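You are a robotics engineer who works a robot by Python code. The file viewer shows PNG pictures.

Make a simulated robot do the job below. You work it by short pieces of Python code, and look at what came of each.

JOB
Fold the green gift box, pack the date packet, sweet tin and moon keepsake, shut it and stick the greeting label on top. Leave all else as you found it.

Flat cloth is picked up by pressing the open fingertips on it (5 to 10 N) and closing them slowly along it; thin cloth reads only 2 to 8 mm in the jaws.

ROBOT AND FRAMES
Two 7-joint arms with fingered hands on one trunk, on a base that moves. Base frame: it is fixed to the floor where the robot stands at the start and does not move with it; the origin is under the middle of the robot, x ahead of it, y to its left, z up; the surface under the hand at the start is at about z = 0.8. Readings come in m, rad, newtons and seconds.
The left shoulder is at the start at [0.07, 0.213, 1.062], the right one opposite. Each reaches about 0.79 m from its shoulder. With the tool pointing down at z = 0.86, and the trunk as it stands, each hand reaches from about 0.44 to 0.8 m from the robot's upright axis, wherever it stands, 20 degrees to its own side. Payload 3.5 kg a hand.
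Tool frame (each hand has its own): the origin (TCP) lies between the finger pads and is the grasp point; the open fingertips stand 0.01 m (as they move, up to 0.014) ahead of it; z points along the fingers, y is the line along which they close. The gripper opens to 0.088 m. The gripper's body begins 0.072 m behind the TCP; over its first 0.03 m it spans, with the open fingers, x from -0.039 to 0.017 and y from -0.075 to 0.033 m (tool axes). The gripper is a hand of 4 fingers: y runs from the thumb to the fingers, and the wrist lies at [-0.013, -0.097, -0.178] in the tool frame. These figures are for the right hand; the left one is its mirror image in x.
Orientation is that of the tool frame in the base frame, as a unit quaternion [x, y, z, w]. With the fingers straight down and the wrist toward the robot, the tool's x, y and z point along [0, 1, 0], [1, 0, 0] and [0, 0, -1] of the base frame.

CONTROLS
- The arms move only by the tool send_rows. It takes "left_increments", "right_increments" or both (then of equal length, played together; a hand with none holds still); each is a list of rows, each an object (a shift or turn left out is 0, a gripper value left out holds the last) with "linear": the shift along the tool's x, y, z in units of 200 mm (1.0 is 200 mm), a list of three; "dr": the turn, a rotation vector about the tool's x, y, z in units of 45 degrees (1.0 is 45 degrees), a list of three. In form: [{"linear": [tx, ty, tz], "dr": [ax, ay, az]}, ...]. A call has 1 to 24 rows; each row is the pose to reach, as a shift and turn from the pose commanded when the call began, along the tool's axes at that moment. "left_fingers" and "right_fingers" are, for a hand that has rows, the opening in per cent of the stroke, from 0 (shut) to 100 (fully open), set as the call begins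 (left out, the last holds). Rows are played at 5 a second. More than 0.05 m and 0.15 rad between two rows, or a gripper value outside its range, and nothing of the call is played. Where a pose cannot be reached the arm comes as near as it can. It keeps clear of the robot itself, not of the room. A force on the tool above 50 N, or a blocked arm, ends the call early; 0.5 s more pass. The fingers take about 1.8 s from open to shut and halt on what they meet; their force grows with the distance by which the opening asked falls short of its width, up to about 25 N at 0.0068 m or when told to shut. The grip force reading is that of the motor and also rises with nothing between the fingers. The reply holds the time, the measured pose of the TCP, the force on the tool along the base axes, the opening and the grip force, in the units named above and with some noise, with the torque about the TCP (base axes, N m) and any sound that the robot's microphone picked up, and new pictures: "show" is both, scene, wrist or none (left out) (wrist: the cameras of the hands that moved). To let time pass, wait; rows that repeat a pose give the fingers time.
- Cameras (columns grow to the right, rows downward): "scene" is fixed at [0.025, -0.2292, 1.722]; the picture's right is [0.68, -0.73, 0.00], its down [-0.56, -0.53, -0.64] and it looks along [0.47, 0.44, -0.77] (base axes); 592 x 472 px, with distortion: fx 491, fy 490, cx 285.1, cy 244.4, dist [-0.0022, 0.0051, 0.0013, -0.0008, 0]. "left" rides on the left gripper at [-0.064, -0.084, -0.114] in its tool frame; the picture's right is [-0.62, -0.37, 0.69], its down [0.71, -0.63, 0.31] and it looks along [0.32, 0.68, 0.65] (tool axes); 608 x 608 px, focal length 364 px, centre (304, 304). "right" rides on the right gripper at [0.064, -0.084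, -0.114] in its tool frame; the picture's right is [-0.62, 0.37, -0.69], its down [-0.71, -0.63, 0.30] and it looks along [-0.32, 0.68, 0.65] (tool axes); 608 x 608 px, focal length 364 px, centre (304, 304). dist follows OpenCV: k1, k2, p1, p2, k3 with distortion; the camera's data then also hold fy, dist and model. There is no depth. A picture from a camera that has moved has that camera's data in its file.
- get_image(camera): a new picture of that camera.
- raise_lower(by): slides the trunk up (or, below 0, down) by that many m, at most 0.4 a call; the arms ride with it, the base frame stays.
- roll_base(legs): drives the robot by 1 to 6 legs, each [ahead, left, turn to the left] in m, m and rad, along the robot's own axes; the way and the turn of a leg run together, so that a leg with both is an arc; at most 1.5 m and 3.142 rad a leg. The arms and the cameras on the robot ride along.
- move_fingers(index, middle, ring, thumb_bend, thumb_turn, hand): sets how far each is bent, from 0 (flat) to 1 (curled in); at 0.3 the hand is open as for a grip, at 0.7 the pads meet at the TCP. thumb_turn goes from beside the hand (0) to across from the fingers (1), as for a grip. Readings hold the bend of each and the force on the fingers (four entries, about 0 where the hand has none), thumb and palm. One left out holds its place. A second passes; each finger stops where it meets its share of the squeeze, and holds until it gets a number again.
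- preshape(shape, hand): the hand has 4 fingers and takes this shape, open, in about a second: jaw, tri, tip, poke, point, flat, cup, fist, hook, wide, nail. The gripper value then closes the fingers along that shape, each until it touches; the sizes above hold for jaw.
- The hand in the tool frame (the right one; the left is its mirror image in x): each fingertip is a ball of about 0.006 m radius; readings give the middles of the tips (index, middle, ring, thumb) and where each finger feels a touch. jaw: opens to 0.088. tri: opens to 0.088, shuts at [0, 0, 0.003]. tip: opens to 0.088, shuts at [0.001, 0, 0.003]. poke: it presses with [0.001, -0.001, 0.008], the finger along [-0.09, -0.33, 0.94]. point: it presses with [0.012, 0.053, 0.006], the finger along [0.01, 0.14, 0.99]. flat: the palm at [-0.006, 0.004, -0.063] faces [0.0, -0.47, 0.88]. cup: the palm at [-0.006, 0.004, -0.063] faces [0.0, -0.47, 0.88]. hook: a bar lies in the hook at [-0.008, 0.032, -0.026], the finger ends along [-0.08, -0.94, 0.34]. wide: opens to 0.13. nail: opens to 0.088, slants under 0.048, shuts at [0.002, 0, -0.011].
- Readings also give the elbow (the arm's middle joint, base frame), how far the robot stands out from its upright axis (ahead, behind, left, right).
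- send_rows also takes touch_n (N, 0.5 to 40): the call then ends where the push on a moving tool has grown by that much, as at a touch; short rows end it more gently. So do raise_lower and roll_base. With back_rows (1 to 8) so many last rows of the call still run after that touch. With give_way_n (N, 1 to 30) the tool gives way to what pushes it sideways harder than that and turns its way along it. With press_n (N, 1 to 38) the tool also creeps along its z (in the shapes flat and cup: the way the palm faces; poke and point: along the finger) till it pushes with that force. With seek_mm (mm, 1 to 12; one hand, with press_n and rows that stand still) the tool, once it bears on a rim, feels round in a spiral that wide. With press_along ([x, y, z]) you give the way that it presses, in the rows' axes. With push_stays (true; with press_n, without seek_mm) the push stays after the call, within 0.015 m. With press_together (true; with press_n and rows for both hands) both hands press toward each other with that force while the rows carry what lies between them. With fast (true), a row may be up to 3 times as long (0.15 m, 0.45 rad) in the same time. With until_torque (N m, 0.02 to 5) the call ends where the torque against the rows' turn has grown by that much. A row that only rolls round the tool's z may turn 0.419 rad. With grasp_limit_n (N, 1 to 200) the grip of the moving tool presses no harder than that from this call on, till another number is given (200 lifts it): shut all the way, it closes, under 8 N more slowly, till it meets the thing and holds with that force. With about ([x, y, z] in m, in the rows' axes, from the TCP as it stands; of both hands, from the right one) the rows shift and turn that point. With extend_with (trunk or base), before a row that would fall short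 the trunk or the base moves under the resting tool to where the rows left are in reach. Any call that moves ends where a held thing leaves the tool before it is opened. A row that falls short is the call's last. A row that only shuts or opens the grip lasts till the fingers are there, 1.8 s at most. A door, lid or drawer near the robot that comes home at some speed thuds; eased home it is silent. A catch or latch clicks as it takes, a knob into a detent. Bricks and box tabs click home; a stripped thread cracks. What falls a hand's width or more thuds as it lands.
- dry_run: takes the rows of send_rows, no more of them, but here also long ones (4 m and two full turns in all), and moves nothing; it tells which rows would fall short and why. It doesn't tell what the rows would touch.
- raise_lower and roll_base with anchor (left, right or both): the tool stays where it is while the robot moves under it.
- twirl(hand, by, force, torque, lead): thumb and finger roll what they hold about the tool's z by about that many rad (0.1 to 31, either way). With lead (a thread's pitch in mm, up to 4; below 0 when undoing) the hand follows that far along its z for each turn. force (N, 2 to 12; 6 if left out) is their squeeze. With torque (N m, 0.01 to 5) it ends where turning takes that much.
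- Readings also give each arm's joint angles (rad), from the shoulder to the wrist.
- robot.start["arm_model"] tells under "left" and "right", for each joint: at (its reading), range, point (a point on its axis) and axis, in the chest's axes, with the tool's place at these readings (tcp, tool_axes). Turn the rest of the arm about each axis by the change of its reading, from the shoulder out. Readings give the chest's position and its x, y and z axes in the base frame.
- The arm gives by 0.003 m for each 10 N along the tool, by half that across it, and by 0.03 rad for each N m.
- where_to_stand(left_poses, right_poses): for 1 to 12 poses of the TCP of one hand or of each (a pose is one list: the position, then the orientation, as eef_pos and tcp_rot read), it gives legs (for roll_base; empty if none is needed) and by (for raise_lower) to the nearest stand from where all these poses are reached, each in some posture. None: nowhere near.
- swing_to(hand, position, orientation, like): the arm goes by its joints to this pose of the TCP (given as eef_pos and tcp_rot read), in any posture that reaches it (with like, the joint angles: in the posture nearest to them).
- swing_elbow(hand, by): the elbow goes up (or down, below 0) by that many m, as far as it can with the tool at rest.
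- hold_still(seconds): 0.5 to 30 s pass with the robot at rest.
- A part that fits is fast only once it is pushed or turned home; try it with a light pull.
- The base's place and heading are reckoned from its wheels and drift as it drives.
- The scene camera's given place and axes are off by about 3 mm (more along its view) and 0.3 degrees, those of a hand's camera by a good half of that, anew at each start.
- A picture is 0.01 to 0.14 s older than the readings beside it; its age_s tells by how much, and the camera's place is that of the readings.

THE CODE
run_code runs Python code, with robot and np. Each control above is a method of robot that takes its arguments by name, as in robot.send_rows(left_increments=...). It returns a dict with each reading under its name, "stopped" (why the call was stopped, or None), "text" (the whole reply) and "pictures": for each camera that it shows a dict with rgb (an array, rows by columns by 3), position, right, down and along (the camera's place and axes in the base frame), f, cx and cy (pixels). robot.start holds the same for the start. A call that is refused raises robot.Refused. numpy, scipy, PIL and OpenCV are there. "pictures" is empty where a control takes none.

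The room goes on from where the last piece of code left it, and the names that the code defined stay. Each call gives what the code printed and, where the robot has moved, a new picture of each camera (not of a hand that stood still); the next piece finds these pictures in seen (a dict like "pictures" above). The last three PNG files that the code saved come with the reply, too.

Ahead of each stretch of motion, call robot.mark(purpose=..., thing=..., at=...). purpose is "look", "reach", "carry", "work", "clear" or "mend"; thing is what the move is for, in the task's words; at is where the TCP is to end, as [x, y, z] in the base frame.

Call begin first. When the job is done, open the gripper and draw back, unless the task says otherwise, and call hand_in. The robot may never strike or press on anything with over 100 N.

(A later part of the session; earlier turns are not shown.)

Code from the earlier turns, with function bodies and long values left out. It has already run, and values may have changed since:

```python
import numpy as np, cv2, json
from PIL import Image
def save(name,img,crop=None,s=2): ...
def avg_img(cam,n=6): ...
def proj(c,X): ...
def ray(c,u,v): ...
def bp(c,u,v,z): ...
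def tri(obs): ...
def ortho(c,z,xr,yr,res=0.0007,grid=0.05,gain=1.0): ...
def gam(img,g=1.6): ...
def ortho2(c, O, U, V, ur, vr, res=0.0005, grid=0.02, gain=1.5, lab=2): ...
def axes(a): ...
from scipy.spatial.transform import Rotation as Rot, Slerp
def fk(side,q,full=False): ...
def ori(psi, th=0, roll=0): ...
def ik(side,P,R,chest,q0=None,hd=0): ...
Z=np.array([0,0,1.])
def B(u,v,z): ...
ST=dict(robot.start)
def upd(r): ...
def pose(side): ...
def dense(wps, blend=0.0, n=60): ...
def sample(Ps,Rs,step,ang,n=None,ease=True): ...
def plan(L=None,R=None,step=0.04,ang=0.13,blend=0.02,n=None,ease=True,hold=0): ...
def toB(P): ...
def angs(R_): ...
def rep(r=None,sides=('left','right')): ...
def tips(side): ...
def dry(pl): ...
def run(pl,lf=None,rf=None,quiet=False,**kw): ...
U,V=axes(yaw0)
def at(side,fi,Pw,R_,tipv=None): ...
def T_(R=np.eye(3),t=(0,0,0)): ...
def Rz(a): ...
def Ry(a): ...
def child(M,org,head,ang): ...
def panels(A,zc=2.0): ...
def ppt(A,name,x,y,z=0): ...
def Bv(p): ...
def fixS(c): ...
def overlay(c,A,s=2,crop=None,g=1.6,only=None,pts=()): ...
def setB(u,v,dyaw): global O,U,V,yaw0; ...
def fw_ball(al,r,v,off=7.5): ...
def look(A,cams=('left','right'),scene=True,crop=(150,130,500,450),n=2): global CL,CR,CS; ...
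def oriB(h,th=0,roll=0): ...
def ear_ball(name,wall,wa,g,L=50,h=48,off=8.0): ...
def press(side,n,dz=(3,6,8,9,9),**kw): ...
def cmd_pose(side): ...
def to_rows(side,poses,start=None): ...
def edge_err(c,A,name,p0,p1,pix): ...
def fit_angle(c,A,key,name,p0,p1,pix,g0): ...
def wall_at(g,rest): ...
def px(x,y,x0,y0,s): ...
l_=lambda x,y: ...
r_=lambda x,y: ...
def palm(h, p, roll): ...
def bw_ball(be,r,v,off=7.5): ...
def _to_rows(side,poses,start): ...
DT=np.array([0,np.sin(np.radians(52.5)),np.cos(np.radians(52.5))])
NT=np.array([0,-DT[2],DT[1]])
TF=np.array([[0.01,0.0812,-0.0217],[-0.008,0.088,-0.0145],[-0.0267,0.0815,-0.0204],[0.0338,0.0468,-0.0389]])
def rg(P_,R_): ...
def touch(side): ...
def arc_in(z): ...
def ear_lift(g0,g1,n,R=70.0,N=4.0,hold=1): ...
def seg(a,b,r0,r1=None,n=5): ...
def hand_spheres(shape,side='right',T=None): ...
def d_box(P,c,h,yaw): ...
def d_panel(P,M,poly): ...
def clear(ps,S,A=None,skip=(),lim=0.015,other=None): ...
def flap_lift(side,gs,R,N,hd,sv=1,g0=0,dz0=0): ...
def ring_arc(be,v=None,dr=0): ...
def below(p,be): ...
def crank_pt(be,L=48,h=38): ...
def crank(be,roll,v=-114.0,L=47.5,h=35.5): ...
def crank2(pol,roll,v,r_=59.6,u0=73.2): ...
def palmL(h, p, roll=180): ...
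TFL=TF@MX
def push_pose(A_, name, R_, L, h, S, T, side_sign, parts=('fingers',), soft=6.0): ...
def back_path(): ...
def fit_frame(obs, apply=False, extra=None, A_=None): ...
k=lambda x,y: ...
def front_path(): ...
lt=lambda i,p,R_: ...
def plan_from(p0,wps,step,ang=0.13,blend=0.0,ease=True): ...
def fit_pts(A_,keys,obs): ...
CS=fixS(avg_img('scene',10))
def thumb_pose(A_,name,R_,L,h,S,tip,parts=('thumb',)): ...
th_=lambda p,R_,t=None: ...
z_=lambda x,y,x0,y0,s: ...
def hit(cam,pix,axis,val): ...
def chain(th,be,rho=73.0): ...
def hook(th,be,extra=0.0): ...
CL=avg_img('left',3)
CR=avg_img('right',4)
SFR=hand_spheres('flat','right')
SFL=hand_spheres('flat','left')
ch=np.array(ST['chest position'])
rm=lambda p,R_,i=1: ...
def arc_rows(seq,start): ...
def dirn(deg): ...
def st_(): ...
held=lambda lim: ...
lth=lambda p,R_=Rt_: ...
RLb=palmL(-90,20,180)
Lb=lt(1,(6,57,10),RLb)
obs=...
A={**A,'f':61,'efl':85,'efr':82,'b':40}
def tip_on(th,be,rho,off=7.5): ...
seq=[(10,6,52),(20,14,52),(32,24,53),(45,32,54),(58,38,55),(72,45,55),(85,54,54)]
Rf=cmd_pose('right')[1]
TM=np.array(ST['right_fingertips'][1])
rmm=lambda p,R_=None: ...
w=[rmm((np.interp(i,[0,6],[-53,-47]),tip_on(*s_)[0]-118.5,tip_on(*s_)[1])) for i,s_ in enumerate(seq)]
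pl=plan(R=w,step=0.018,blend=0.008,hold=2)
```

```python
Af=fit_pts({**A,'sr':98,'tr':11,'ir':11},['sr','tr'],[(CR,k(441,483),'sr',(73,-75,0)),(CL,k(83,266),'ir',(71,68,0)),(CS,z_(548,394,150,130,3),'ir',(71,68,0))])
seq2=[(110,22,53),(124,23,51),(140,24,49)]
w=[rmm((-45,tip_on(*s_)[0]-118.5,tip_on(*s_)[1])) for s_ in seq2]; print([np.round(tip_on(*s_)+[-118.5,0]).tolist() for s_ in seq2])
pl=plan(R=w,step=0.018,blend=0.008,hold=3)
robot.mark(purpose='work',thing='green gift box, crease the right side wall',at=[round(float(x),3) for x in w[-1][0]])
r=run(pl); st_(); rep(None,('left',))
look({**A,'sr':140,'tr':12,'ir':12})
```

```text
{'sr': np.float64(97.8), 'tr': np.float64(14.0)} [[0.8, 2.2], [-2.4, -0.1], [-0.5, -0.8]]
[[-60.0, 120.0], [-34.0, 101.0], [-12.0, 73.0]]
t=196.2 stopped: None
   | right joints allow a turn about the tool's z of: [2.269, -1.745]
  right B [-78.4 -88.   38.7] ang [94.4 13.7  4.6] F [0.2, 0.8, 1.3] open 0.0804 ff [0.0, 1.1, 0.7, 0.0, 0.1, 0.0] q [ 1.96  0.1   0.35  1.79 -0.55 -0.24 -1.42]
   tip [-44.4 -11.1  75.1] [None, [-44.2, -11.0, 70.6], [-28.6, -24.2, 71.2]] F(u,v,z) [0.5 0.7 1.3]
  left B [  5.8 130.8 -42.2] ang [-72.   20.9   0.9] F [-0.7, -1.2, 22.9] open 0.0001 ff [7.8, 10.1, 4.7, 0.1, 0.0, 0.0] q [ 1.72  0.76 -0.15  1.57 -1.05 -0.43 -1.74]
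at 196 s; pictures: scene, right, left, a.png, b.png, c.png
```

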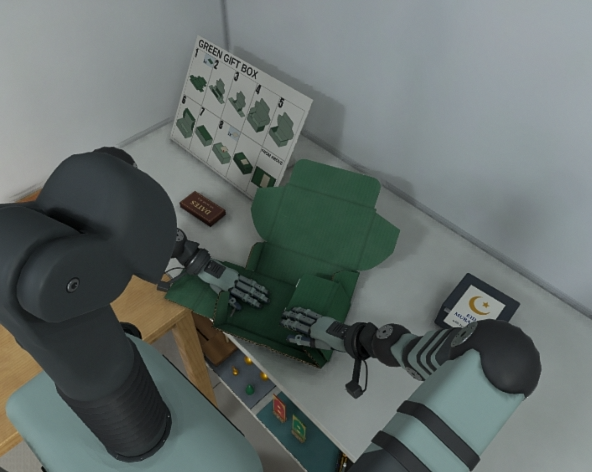

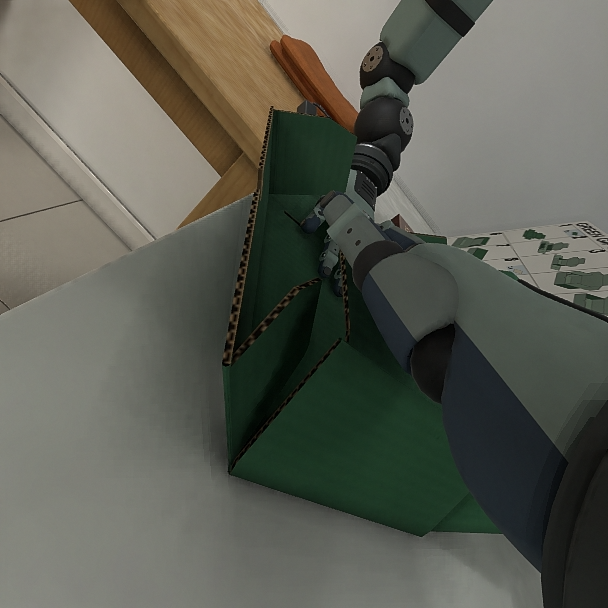

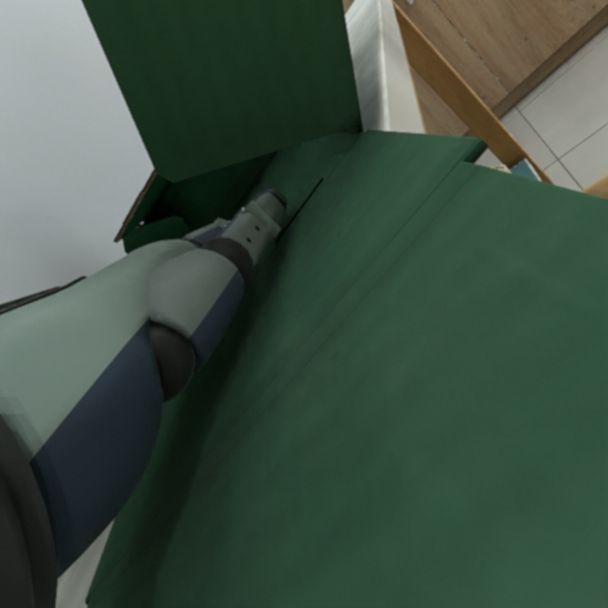

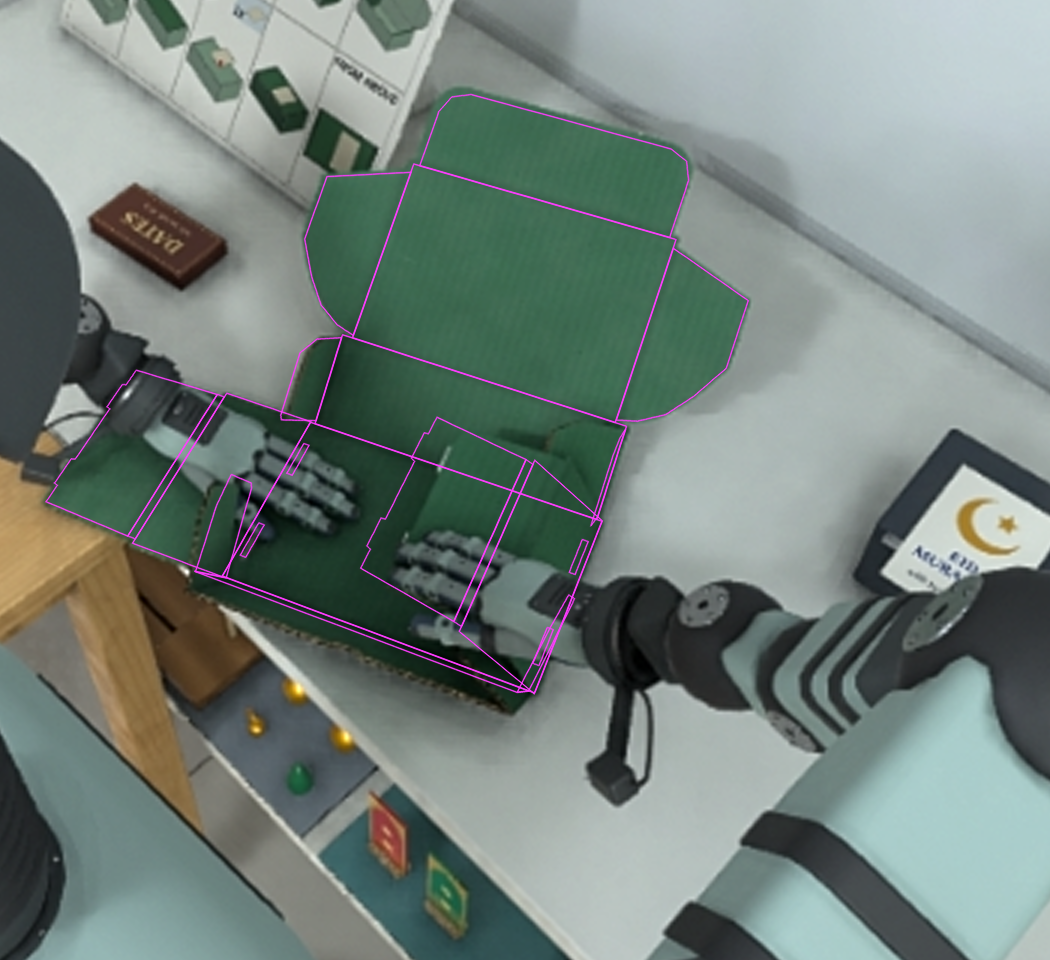

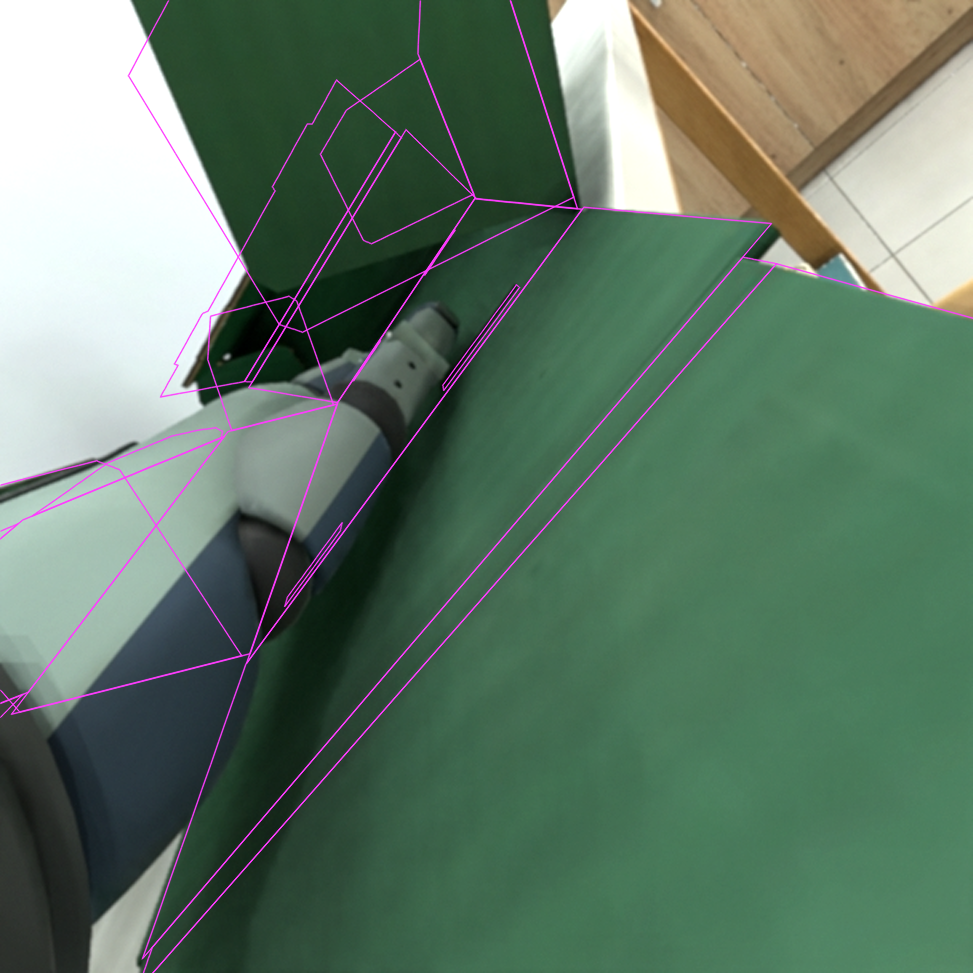

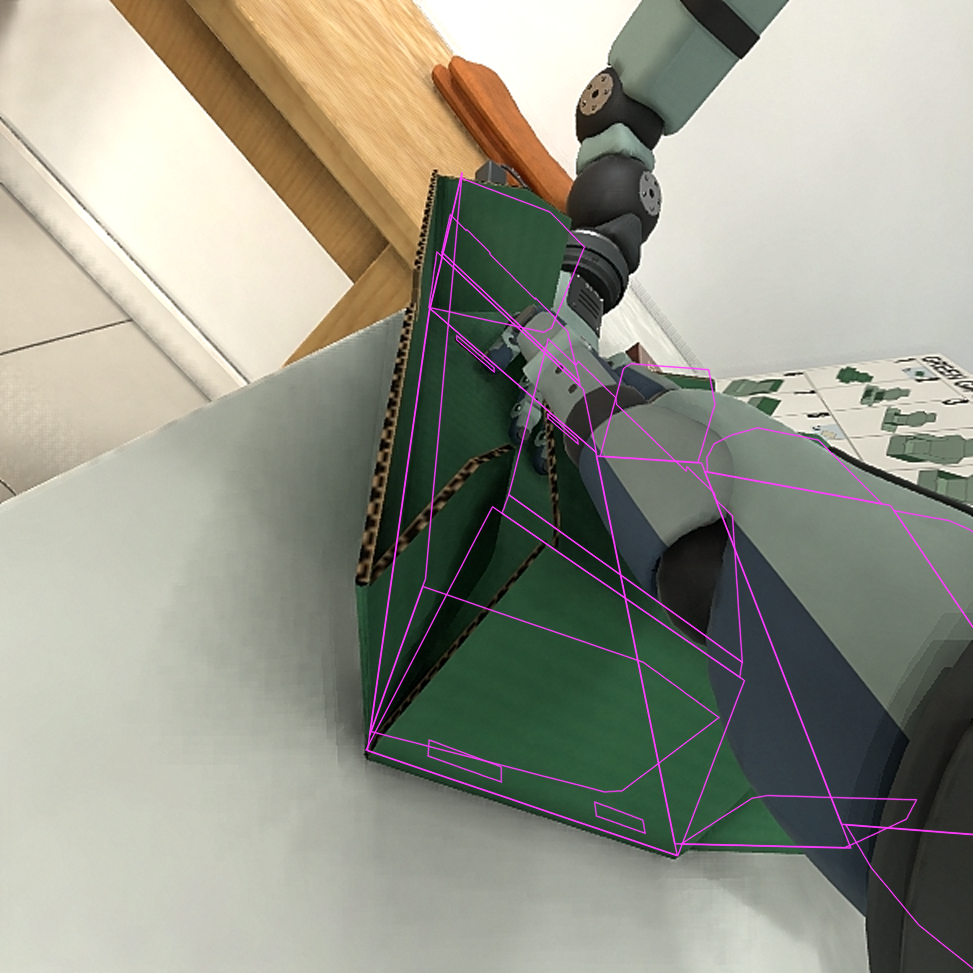

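```python
A={'f':55,'efl':85,'efr':84,'b':40,'lid':-8,'ebl':87,'ebr':87,'sr':66,'tr':0,'ir':0}
PALM=np.array([0.006,0.004,-0.063])
def hpL(lat,along,normal): return PALM+np.array([0.003-lat/1000,0,0])+DT*along/1000+NT*normal/1000   # left hand; lat + toward the thumb
RC=hpL(-17.7,24,-13)     # centre of the ring finger above the contact
def fetch_pose(b_,L_,roll,deep,h=-95,p=12,g=89):
    R_=palmL(h,p,roll); A_={'b':b_,'ebl':g}; hh=66-(L_-46)*12/23.5
    c=ppt(A_,'ebl',L_,-hh); n=ppt(A_,'ebl',L_+0.455,-(hh+0.891))-c
    return (Bv(c+n*(8.0-deep))-R_@RC,R_)
bs=[40,46,54,62,70,78,84,88]
fl=[fetch_pose(b_,np.interp(b_,[40,88],[53,49]),np.interp(b_,[40,74,88],[150,158,171.5]),np.interp(b_,[40,54,88],[1,2.5,2.5])) for b_ in bs]
fs=np.interp(bs,[40,78,88],[55,87,87])
Rpu=palm(55,35,178)
def push_front(f_,h_=57,v_=45):
    A_={**A,'f':f_}; M,poly=panels(A_)['f']; nrm=np.c_[U,V,Z]@M[:3,2]
    P0=Bv(ppt(A_,'f',h_,-v_,0))-Rpu@TF[2]; c,r_=SFR['fingers']
    for s in np.arange(0.05,-0.01,-0.00025):
        if (d_panel(c@Rpu.T+P0-nrm*s,M,poly)-r_).min()<=0: break
    return (P0-nrm*s,Rpu)
fr=[push_front(f_) for f_ in fs]
qL=np.array(ST['left_joint angles']); qR=np.array(ST['right_joint angles'])
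for b_,f_,pL,pR in zip(bs,fs,fl,fr):
    A_={**A,'b':b_,'f':f_,'ebl':89,'lid':-8*np.cos(np.radians(b_))}
    qL,e,er,_=ik('left',*pL,ch,qL); qR,e2,er2,_=ik('right',*pR,ch,qR)
    print(b_,round(f_),np.round(toB(pL[0]+pL[1]@RC)),np.round(toB(pL[0]+pL[1]@TFL[3])),clear([pL],SFL,A_,lim=0.012),clear([pR],SFR,A_,lim=0.012,other=(SFL,pL)),np.round(qL[3:6],2),np.round(qR[3:6],2),round(max(e,e2)*1000,1))
```

```text
40 55 [ 91. 115.  89.] [ 33.  91. 109.] {'body/ebl': (3, 0), 'fingers/ebl': (0, 0)} {'fingers/f': (-1, 0)} [ 1.37 -0.92 -0.9 ] [ 2.27 -0.16  0.59] 0.0
46 60 [ 82. 115.  90.] [ 24.  91. 108.] {'body/ebl': (2, 0), 'fingers/ebl': (-1, 0)} {'fingers/f': (-1, 0)} [ 1.42 -0.92 -0.87] [ 2.26 -0.16  0.57] 0.0
54 67 [ 70. 115.  89.] [ 11.  92. 105.] {'body/ebl': (2, 0), 'fingers/ebl': (-2, 0)} {'fingers/f': (0, 0)} [ 1.49 -0.92 -0.82] [ 2.25 -0.16  0.55] 0.0
62 74 [ 59. 115.  87.] [ -1.  92. 102.] {'body/ebl': (1, 0), 'fingers/ebl': (-2, 0)} {'fingers/f': (0, 0)} [ 1.54 -0.92 -0.78] [ 2.24 -0.15  0.52] 0.0
70 80 [ 48. 115.  85.] [-12.  93.  97.] {'body/ebl': (1, 0), 'fingers/ebl': (-2, 0)} {'fingers/f': (0, 0)} [ 1.59 -0.93 -0.74] [ 2.22 -0.15  0.5 ] 0.0
78 87 [ 38. 115.  80.] [-24.  94.  88.] {'body/ebl': (1, 0), 'fingers/ebl': (-2, 0)} {'fingers/f': (0, 0)} [ 1.64 -0.94 -0.69] [ 2.2  -0.15  0.47] 0.0
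84 87 [ 30. 115.  76.] [-32.  95.  78.] {'body/ebl': (1, 0), 'fingers/ebl': (-2, 0), 'thumb/efl': (3, 0)} {'fingers/f': (0, 0)} [ 1.66 -0.96 -0.63] [ 2.2  -0.15  0.47] 0.0
88 87 [ 25. 115.  73.] [-37.  96.  71.] {'body/efl': (9, 0), 'body/ebl': (1, 0), 'fingers/efl': (9, 0), 'fingers/ebl': (-2, 0), 'thumb/efl': (-3, 0)} {'fingers/f': (0, 0)} [ 1.68 -0.97 -0.6 ] [ 2.2  -0.15  0.47] 0.0
at 196 s; pictures: none, as the robot has not moved
```

```python
RC=hpL(-17.7,27,-13)
back=[rmm((-45,tip_on(*s_)[0]-118.5,tip_on(*s_)[1])) for s_ in ((122,28,51),(105,20,54),(88,11,56),(72,3,57))]
pR0=push_front(55); preR=(pR0[0]-U*0.016+Z*0.003,Rpu)
Rm=palm(68,28,177)
wR=[(B(-100,-178,122)-Rm@TM,Rm),(B(-150,-80,100)-Rpu@TM,Rpu),preR]
p1=plan(R=back,step=0.03,blend=0.008)['right'][:-1]
p2=plan_from(p1[-1],[back[-1]]+wR,0.036,blend=0.02,ease=True)
PL,RL_=pose('left'); f0=fetch_pose(40,53,150,-14)
wL=[(PL+V*0.004+Z*0.008,RL_),(PL+V*0.066+Z*0.022,RL_),(PL+V*0.075+Z*0.095+U*0.012,palmL(-93,16,166)),(f0[0]+Z*0.012-U*0.012+V*0.008,f0[1]),f0]
n=max(len(p2),12)
p2=sample(*dense([p1[-1],back[-1]]+wR,0.02),0.036,0.13,n,True)[0]
pL=sample(*dense([pose('left')]+wL,0.012),0.03,0.13,n,True)[0]
print(len(p1),n,clear(p2,SFR,A,lim=0.012),clear(pL[1:],SFL,A,lim=0.012,skip=('base','sl','il','tl')))
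print(dry({'right':p2[::2]+[p2[-1]],'left':pL[::2]+[pL[-1]]}))
print(max(np.linalg.norm(a[0]-b[0]) for a,b in zip(pL,pL[1:])),max(np.linalg.norm(a[0]-b[0]) for a,b in zip(p2,p2[1:])))
```

```text
6 12 {'fingers/ir': (-7, 0), 'fingers/f': (8, 10)} {'fingers/efl': (11, 0), 'fingers/ebl': (4, 6), 'thumb/efl': (8, 0)}
every row is in reach
left fingertips at the last pose, as now bent (base frame): [[0.477, 0.217, 0.898], [0.495, 0.216, 0.888], [0.507, 0.231, 0.879], [0.445, 0.244, 0.916]]
right fingertips at the last pose, as now bent (base frame): [[0.269, 0.152, 0.846], [0.289, 0.157, 0.843], [0.304, 0.144, 0.845], [0.236, 0.127, 0.865]]
0.021315631263088743 0.03153570346080899
at 196 s; pictures: scene
```

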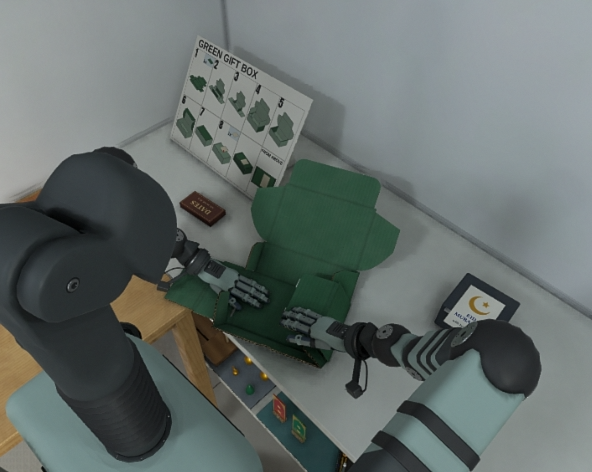

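```python
wL=[(PL+V*0.004+Z*0.008,RL_),(PL+V*0.068+Z*0.022,RL_),(PL+V*0.078+Z*0.102-U*0.001,palmL(-93,16,166)),(f0[0]+Z*0.014-U*0.014+V*0.012,f0[1]),f0]
pL=sample(*dense([pose('left')]+wL,0.012),0.03,0.13,n,True)[0]
print(clear(pL[1:],SFL,A,lim=0.012,skip=('base','sl','il','tl')))
robot.mark(purpose='clear',thing='green gift box, right side wall',at=[round(float(x),3) for x in back[-1][0]])
r=run({'right':p1},quiet=True)
if not r['stopped']:
    robot.mark(purpose='reach',thing='green gift box, front wall and left back ear',at=[round(float(x),3) for x in preR[0]])
    r=run({'right':p2,'left':pL})
print(np.round([toB(t) for t in tips('left')],1),np.round([toB(t) for t in tips('right')],1))
look(A)
```

```text
{'fingers/efl': (12, 0), 'fingers/ebl': (8, 3), 'thumb/efl': (9, 0)}
t=202.3 stopped: None
   | left joints allow a turn about the tool's z of: [0.349, -5.76]
   | right joints allow a turn about the tool's z of: [0.175, -1.396]
  right B [-198.4   -4.6   24.3] ang [73.9  2.   1.7] F [-0.1, -0.1, -0.8] open 0.0804 ff [0.1, 0.0, 0.0, 0.0, 0.1, 0.0] q [ 2.08 -0.21  0.63  2.32 -0.1   0.64 -0.93]
  left B [ 40.9 122.3  51.1] ang [-65.6  17.  -29.8] F [0.5, -0.6, -0.2] open 0.0807 ff [0.0, 0.1, 0.0, 0.0, 0.0, 0.0] q [ 1.87  0.83  0.03  1.38 -0.97 -0.87 -0.96]
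[[ 60.6  55.3  95.8]
 [ 74.9  47.1  83. ]
 [ 89.8  56.4  73.3]
 [ 39.4  90.2 113.8]] [[-158.1   64.6   47.5]
 [-139.    60.8   42.8]
 [-128.4   44.5   47.6]
 [-196.6   52.5   66.6]]
at 202 s; pictures: scene, right, left, a.png, b.png, c.png
```

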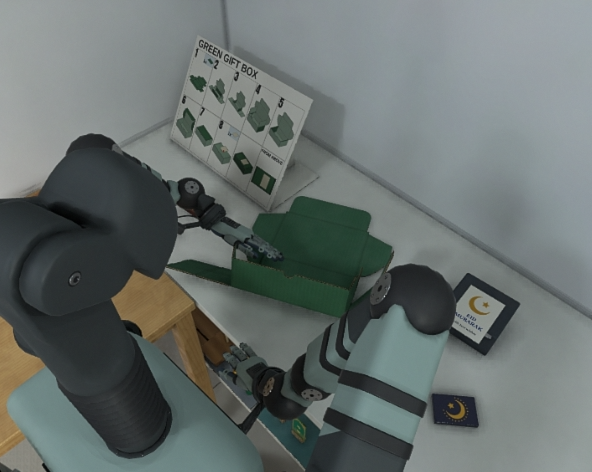

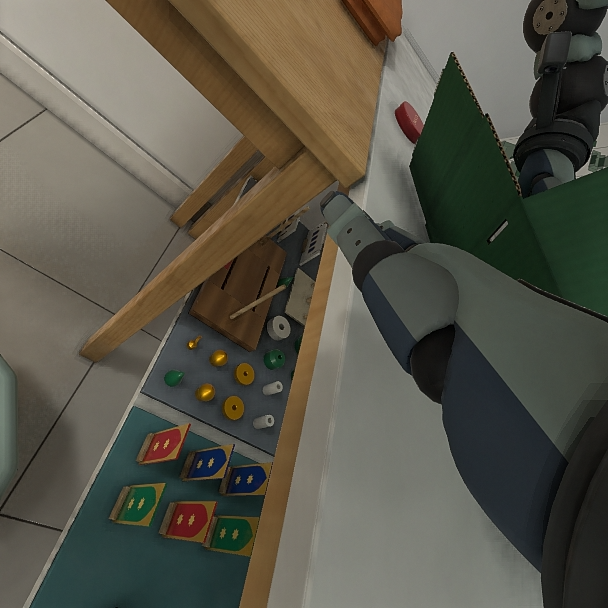

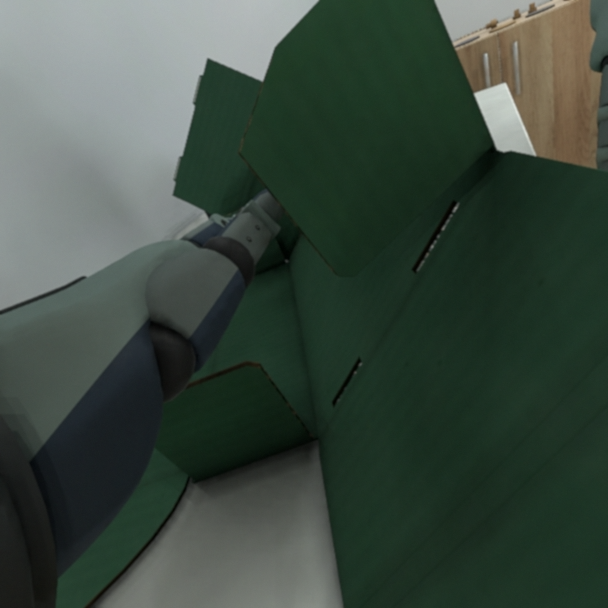

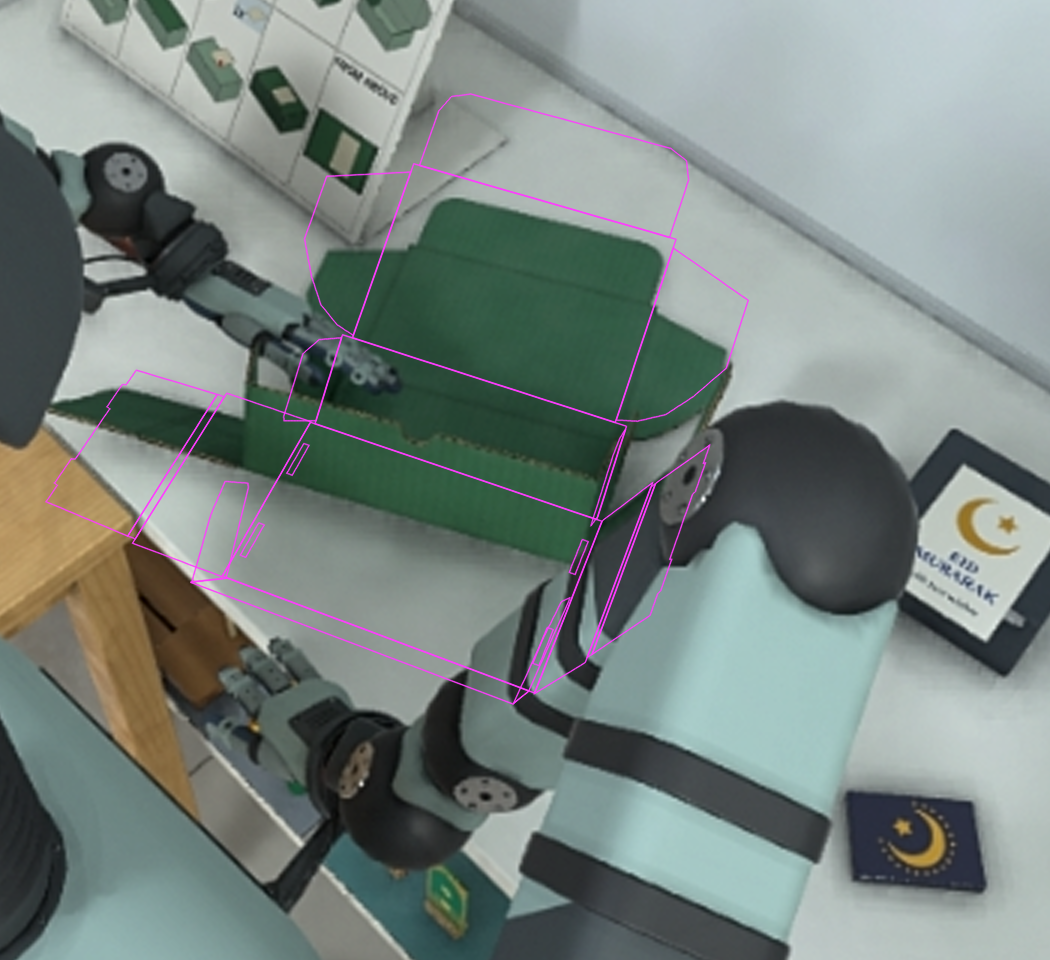

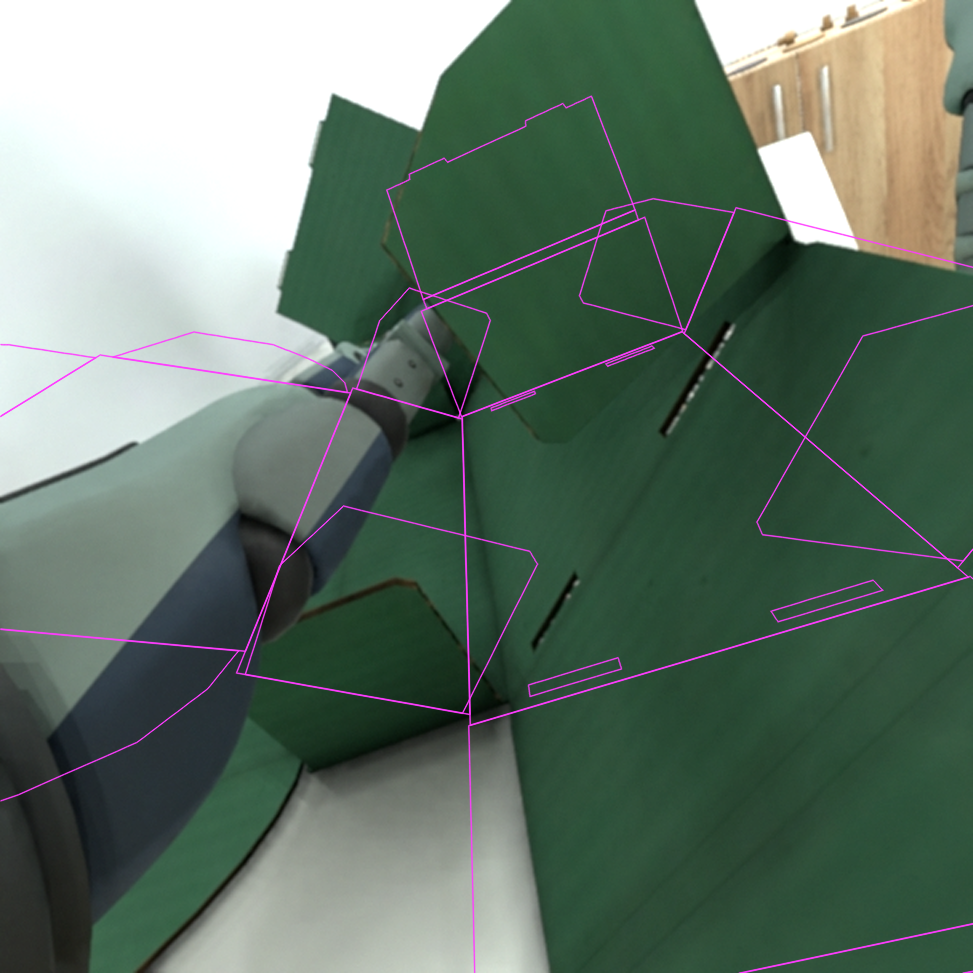

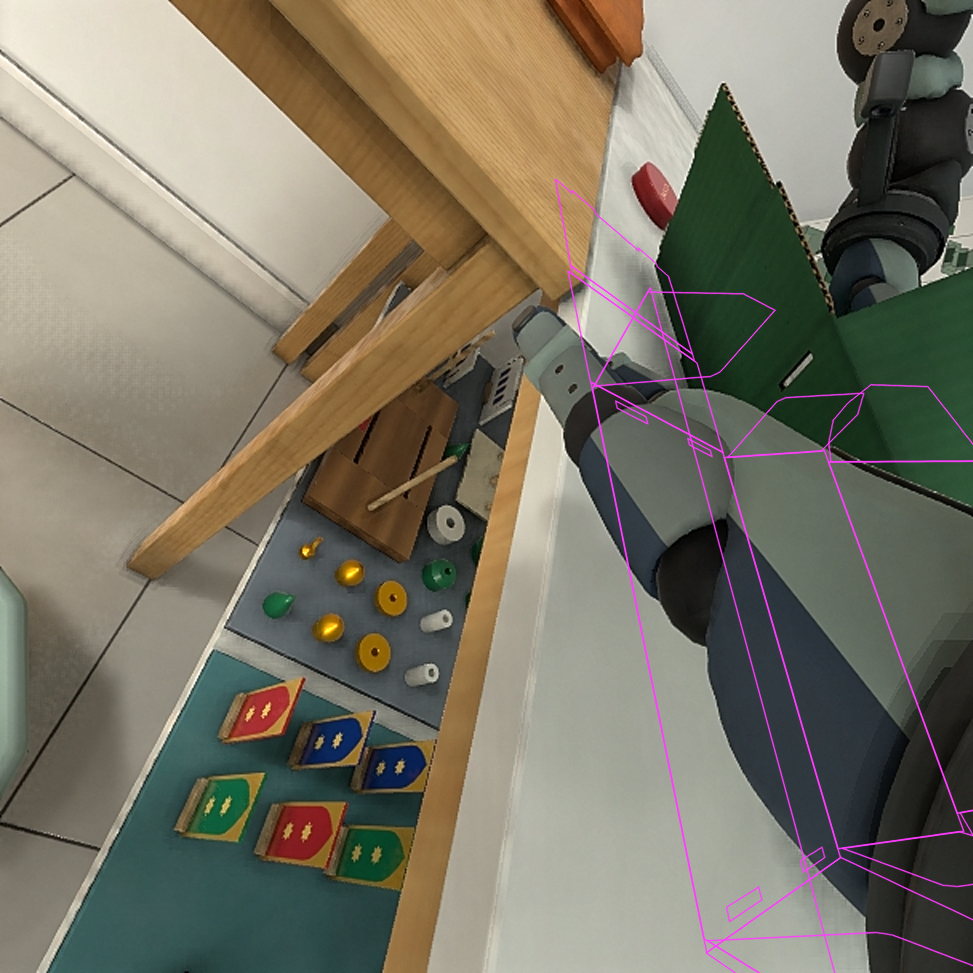

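```python
_panels0=panels
def panels(A,zc=2.0):
    out=_panels0(A,zc); t=A.get('tilt',0); sh=A.get('du',0),A.get('dv',0),A.get('dy',0)
    if t or any(sh):
        G=np.eye(4); G[:3,:3]=Rot.from_euler('y',t,degrees=True).as_matrix(); c=np.array([74.5,0,zc]); G[:3,3]=c-G[:3,:3]@c
        H=np.eye(4); H[:3,:3]=Rot.from_euler('z',sh[2],degrees=True).as_matrix(); H[:2,3]=sh[:2]
        out={k_:(H@G@M,p) for k_,(M,p) in out.items()}
    return out
sc=lambda x,y:z_(x,y,150,130,3)
ob=[(CL,k(510,706),'base',(74.5,118.5,0)),(CL,k(800,244),'base',(-74.5,118.5,0)),(CL,k(730,324),'base',(-54,112.2,0)),(CL,k(664,434),'base',(-24,112.2,0)),(CL,k(577,574),'base',(24,112.2,0)),(CL,k(534,647),'base',(54,112.2,0)),
(CL,k(312,771),'b',(72.5,114.5,0)),(CL,k(407,581),'ebl',(68.5,-4,0)),(CL,k(384,242),'efl',(69.5,54,0)),(CL,k(441,76),'efl',(46,66,0)),(CL,k(550,443),'efl',(68,3.5,0)),(CL,k(333,95),'ir',(71,-68,0)),(CL,k(277,311),'ir',(71,68,0)),
(CR,k(725,86),'il',(71,68,0)),(CS,sc(249,384),'f',(72.5,-114.5,0)),(CS,sc(596,483),'f',(72.5,114.5,0)),(CS,sc(655,305),'lid',(145,-106,0)),(CS,sc(412,247),'lid',(145,106,0))]
At=fit_pts({**A,'tilt':45,'b':45,'lid':0},['du','dv','dy','tilt','b','f','ebl','efl','sr','lid','sl'],ob)
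Image.fromarray(overlay(CS,At,3,(150,130,500,450),1.4)).save('a.png'); Image.fromarray(overlay(CL,At,1.6)).save('b.png'); rep(); print(touch('left'))
```

```text
{'du': np.float64(-4.6), 'dv': np.float64(-8.5), 'dy': np.float64(3.9), 'tilt': np.float64(44.5), 'b': np.float64(43.9), 'f': np.float64(60.1), 'ebl': np.float64(78.2), 'efl': np.float64(74.5), 'sr': np.float64(63.6), 'lid': np.float64(0.8), 'sl': np.float64(-0.0)} [[-0.6, -0.2], [0.1, -0.5], [0.3, 0.0], [0.0, -0.4], [0.1, -0.2], [-0.4, -0.4], [-1.6, -0.4], [-1.2, 0.1], [0.8, -1.4], [1.0, 0.2], [0.3, -1.7], [0.6, -0.8], [-0.2, -2.7], [-0.2, -1.7], [0.3, -0.7], [-0.0, -3.5], [-0.4, 0.6], [0.3, -0.7]]
  left B [ 40.9 122.3  51.1] ang [-65.6  17.  -29.8] F [0.5, -0.6, -0.2] open 0.0807 ff [0.0, 0.1, 0.0, 0.0, 0.0, 0.0] q [ 1.87  0.83  0.03  1.38 -0.97 -0.87 -0.96]
  right B [-198.4   -4.6   24.3] ang [73.9  2.   1.7] F [-0.1, -0.1, -0.8] open 0.0804 ff [0.1, 0.0, 0.0, 0.0, 0.1, 0.0] q [ 2.08 -0.21  0.63  2.32 -0.1   0.64 -0.93]
[[58.5, 55.0, 93.2], [75.1, 45.8, 83.1], [90.1, 54.9, 74.6], None]
at 202 s; pictures: a.png, b.png
```

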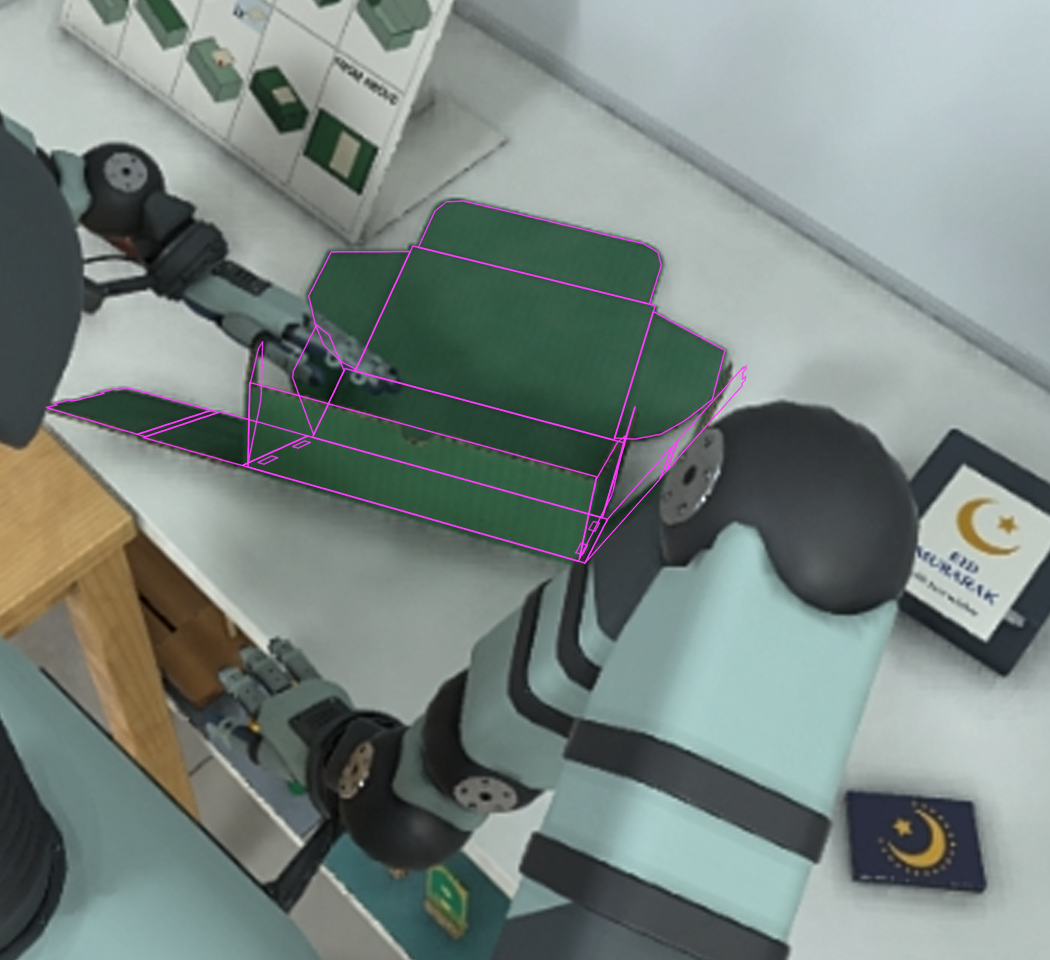

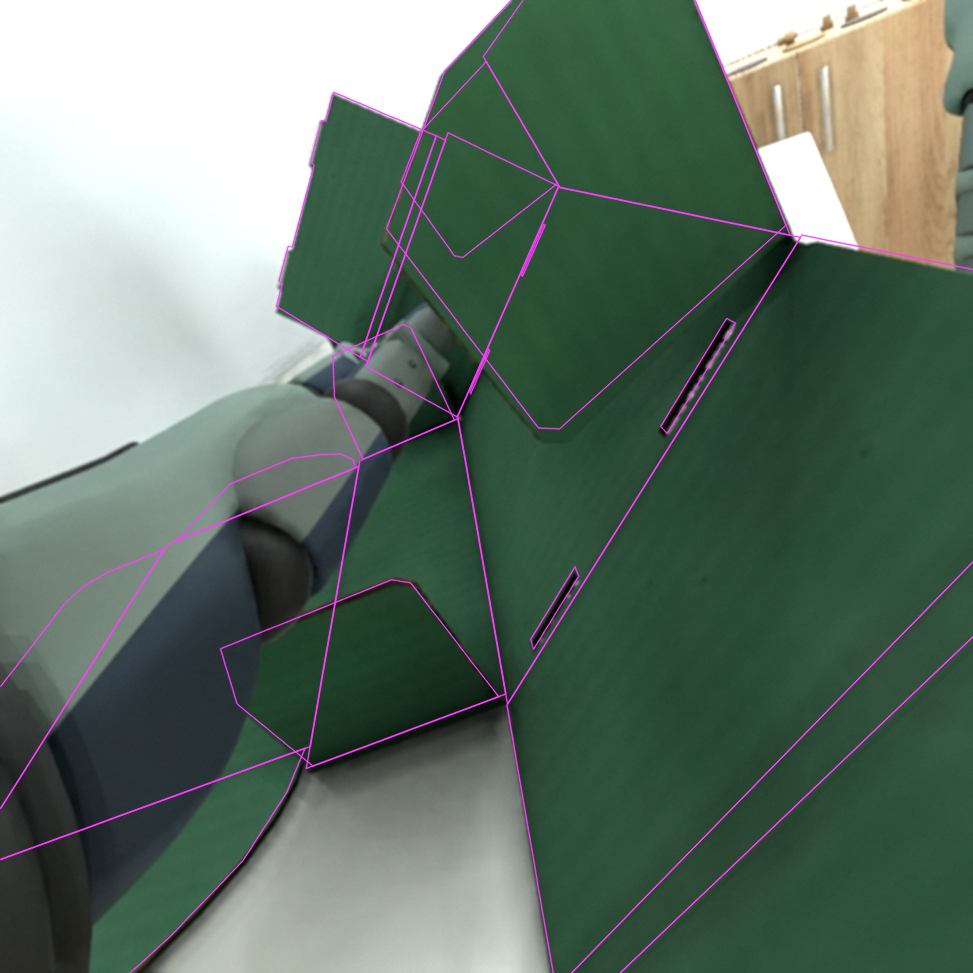

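```python
setB(At['du'],At['dv'],At['dy'])
A={**A,'b':43,'f':59,'ebl':78,'efl':75,'sr':63.6,'lid':-4,'efr':78,'ebr':80}
def hpR(lat,along,normal): return np.array([-0.009+lat/1000,0.004,-0.063])+DT*along/1000+NT*normal/1000
MC=hpR(1,72,-12)
Rk_=palm(44,24,180)
tl=[44.5,40,33,25,17,9,3,-1.5]
rock=[]
for t_ in tl:
    e=ppt({**A,'tilt':t_},'f',72.5,-30,0); rock.append((Bv(e+[0,0,6.0])-Rk_@MC,Rk_))
app=[(B(-110,25,150)-Rk_@MC,Rk_),(B(-60,28,205)-Rk_@MC,Rk_),(rock[0][0]+Z*0.018,Rk_),rock[0]]
pa=plan(R=app,step=0.035,blend=0.012)['right']
print(len(pa),clear(pa,SFR,{**A,'tilt':44.5},other=(SFL,pose('left'))))
print(clear(rock,SFR,[{**A,'tilt':t_} for t_ in tl],other=(SFL,pose('left'))))
print([clear([pose('left')],SFL,{**A,'tilt':t_},lim=0.012) for t_ in (44.5,30,20,10,5,0)])
print(dry({'right':pa[::2]+rock}))
```

```text
O [0.4376 0.1372 0.8   ] yaw 24.281116118181856
8 {'fingers/f': (-3, 7)}
{'fingers/f': (-3, 0)}
[{'thumb/efl': (3, 0)}, {'body/ebl': (6, 0), 'fingers/ebl': (10, 0)}, {'body/ebl': (7, 0), 'fingers/ebl': (10, 0)}, {'body/ebl': (11, 0)}, {}, {}]
every row is in reach
right fingertips at the last pose, as now bent (base frame): [[0.311, 0.137, 0.86], [0.331, 0.139, 0.858], [0.345, 0.125, 0.861], [0.275, 0.113, 0.872]]
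at 202 s; pictures: scene
```

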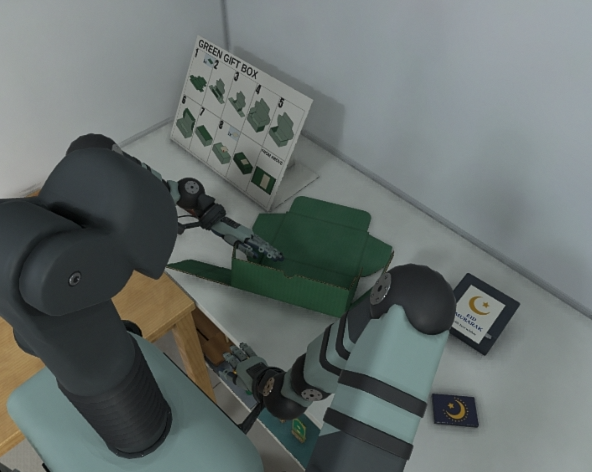

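```python
pr=plan_from(rock[0],rock[1:],0.02,blend=0.008)
robot.mark(purpose='mend',thing='green gift box, rock it back onto its base',at=[round(float(x),3) for x in rock[-1][0]])
r=run({'right':pa+pr}); st_(); rep(None,('left',))
look(A)
```

```text
t=206.1 stopped: None
   | right joints allow a turn about the tool's z of: [0.349, -1.745]
  right B [-162.    -5.6   21.8] ang [68.4 13.9 -0.1] F [-0.4, -1.2, 3.1] open 0.0001 ff [2.0, 1.1, 0.0, 0.0, 0.0, 0.0] q [ 1.85  0.03  0.48  2.32 -0.48  0.77 -1.46]
   tip [-96.5  46.3  60.3] [[-109.7, 54.6, 62.9], [-108.6, 36.9, 63.3], None] F(u,v,z) [-0.9 -0.9  3.1]
  left B [ 54.2 127.3  51.1] ang [-65.6  17.2 -29.6] F [0.2, 0.9, 0.3] open 0.0807 ff [0.1, 0.0, 0.0, 0.0, 0.1, 0.1] q [ 1.87  0.84  0.03  1.38 -0.97 -0.87 -0.96]
at 206 s; pictures: scene, right, a.png, b.png, c.png
```

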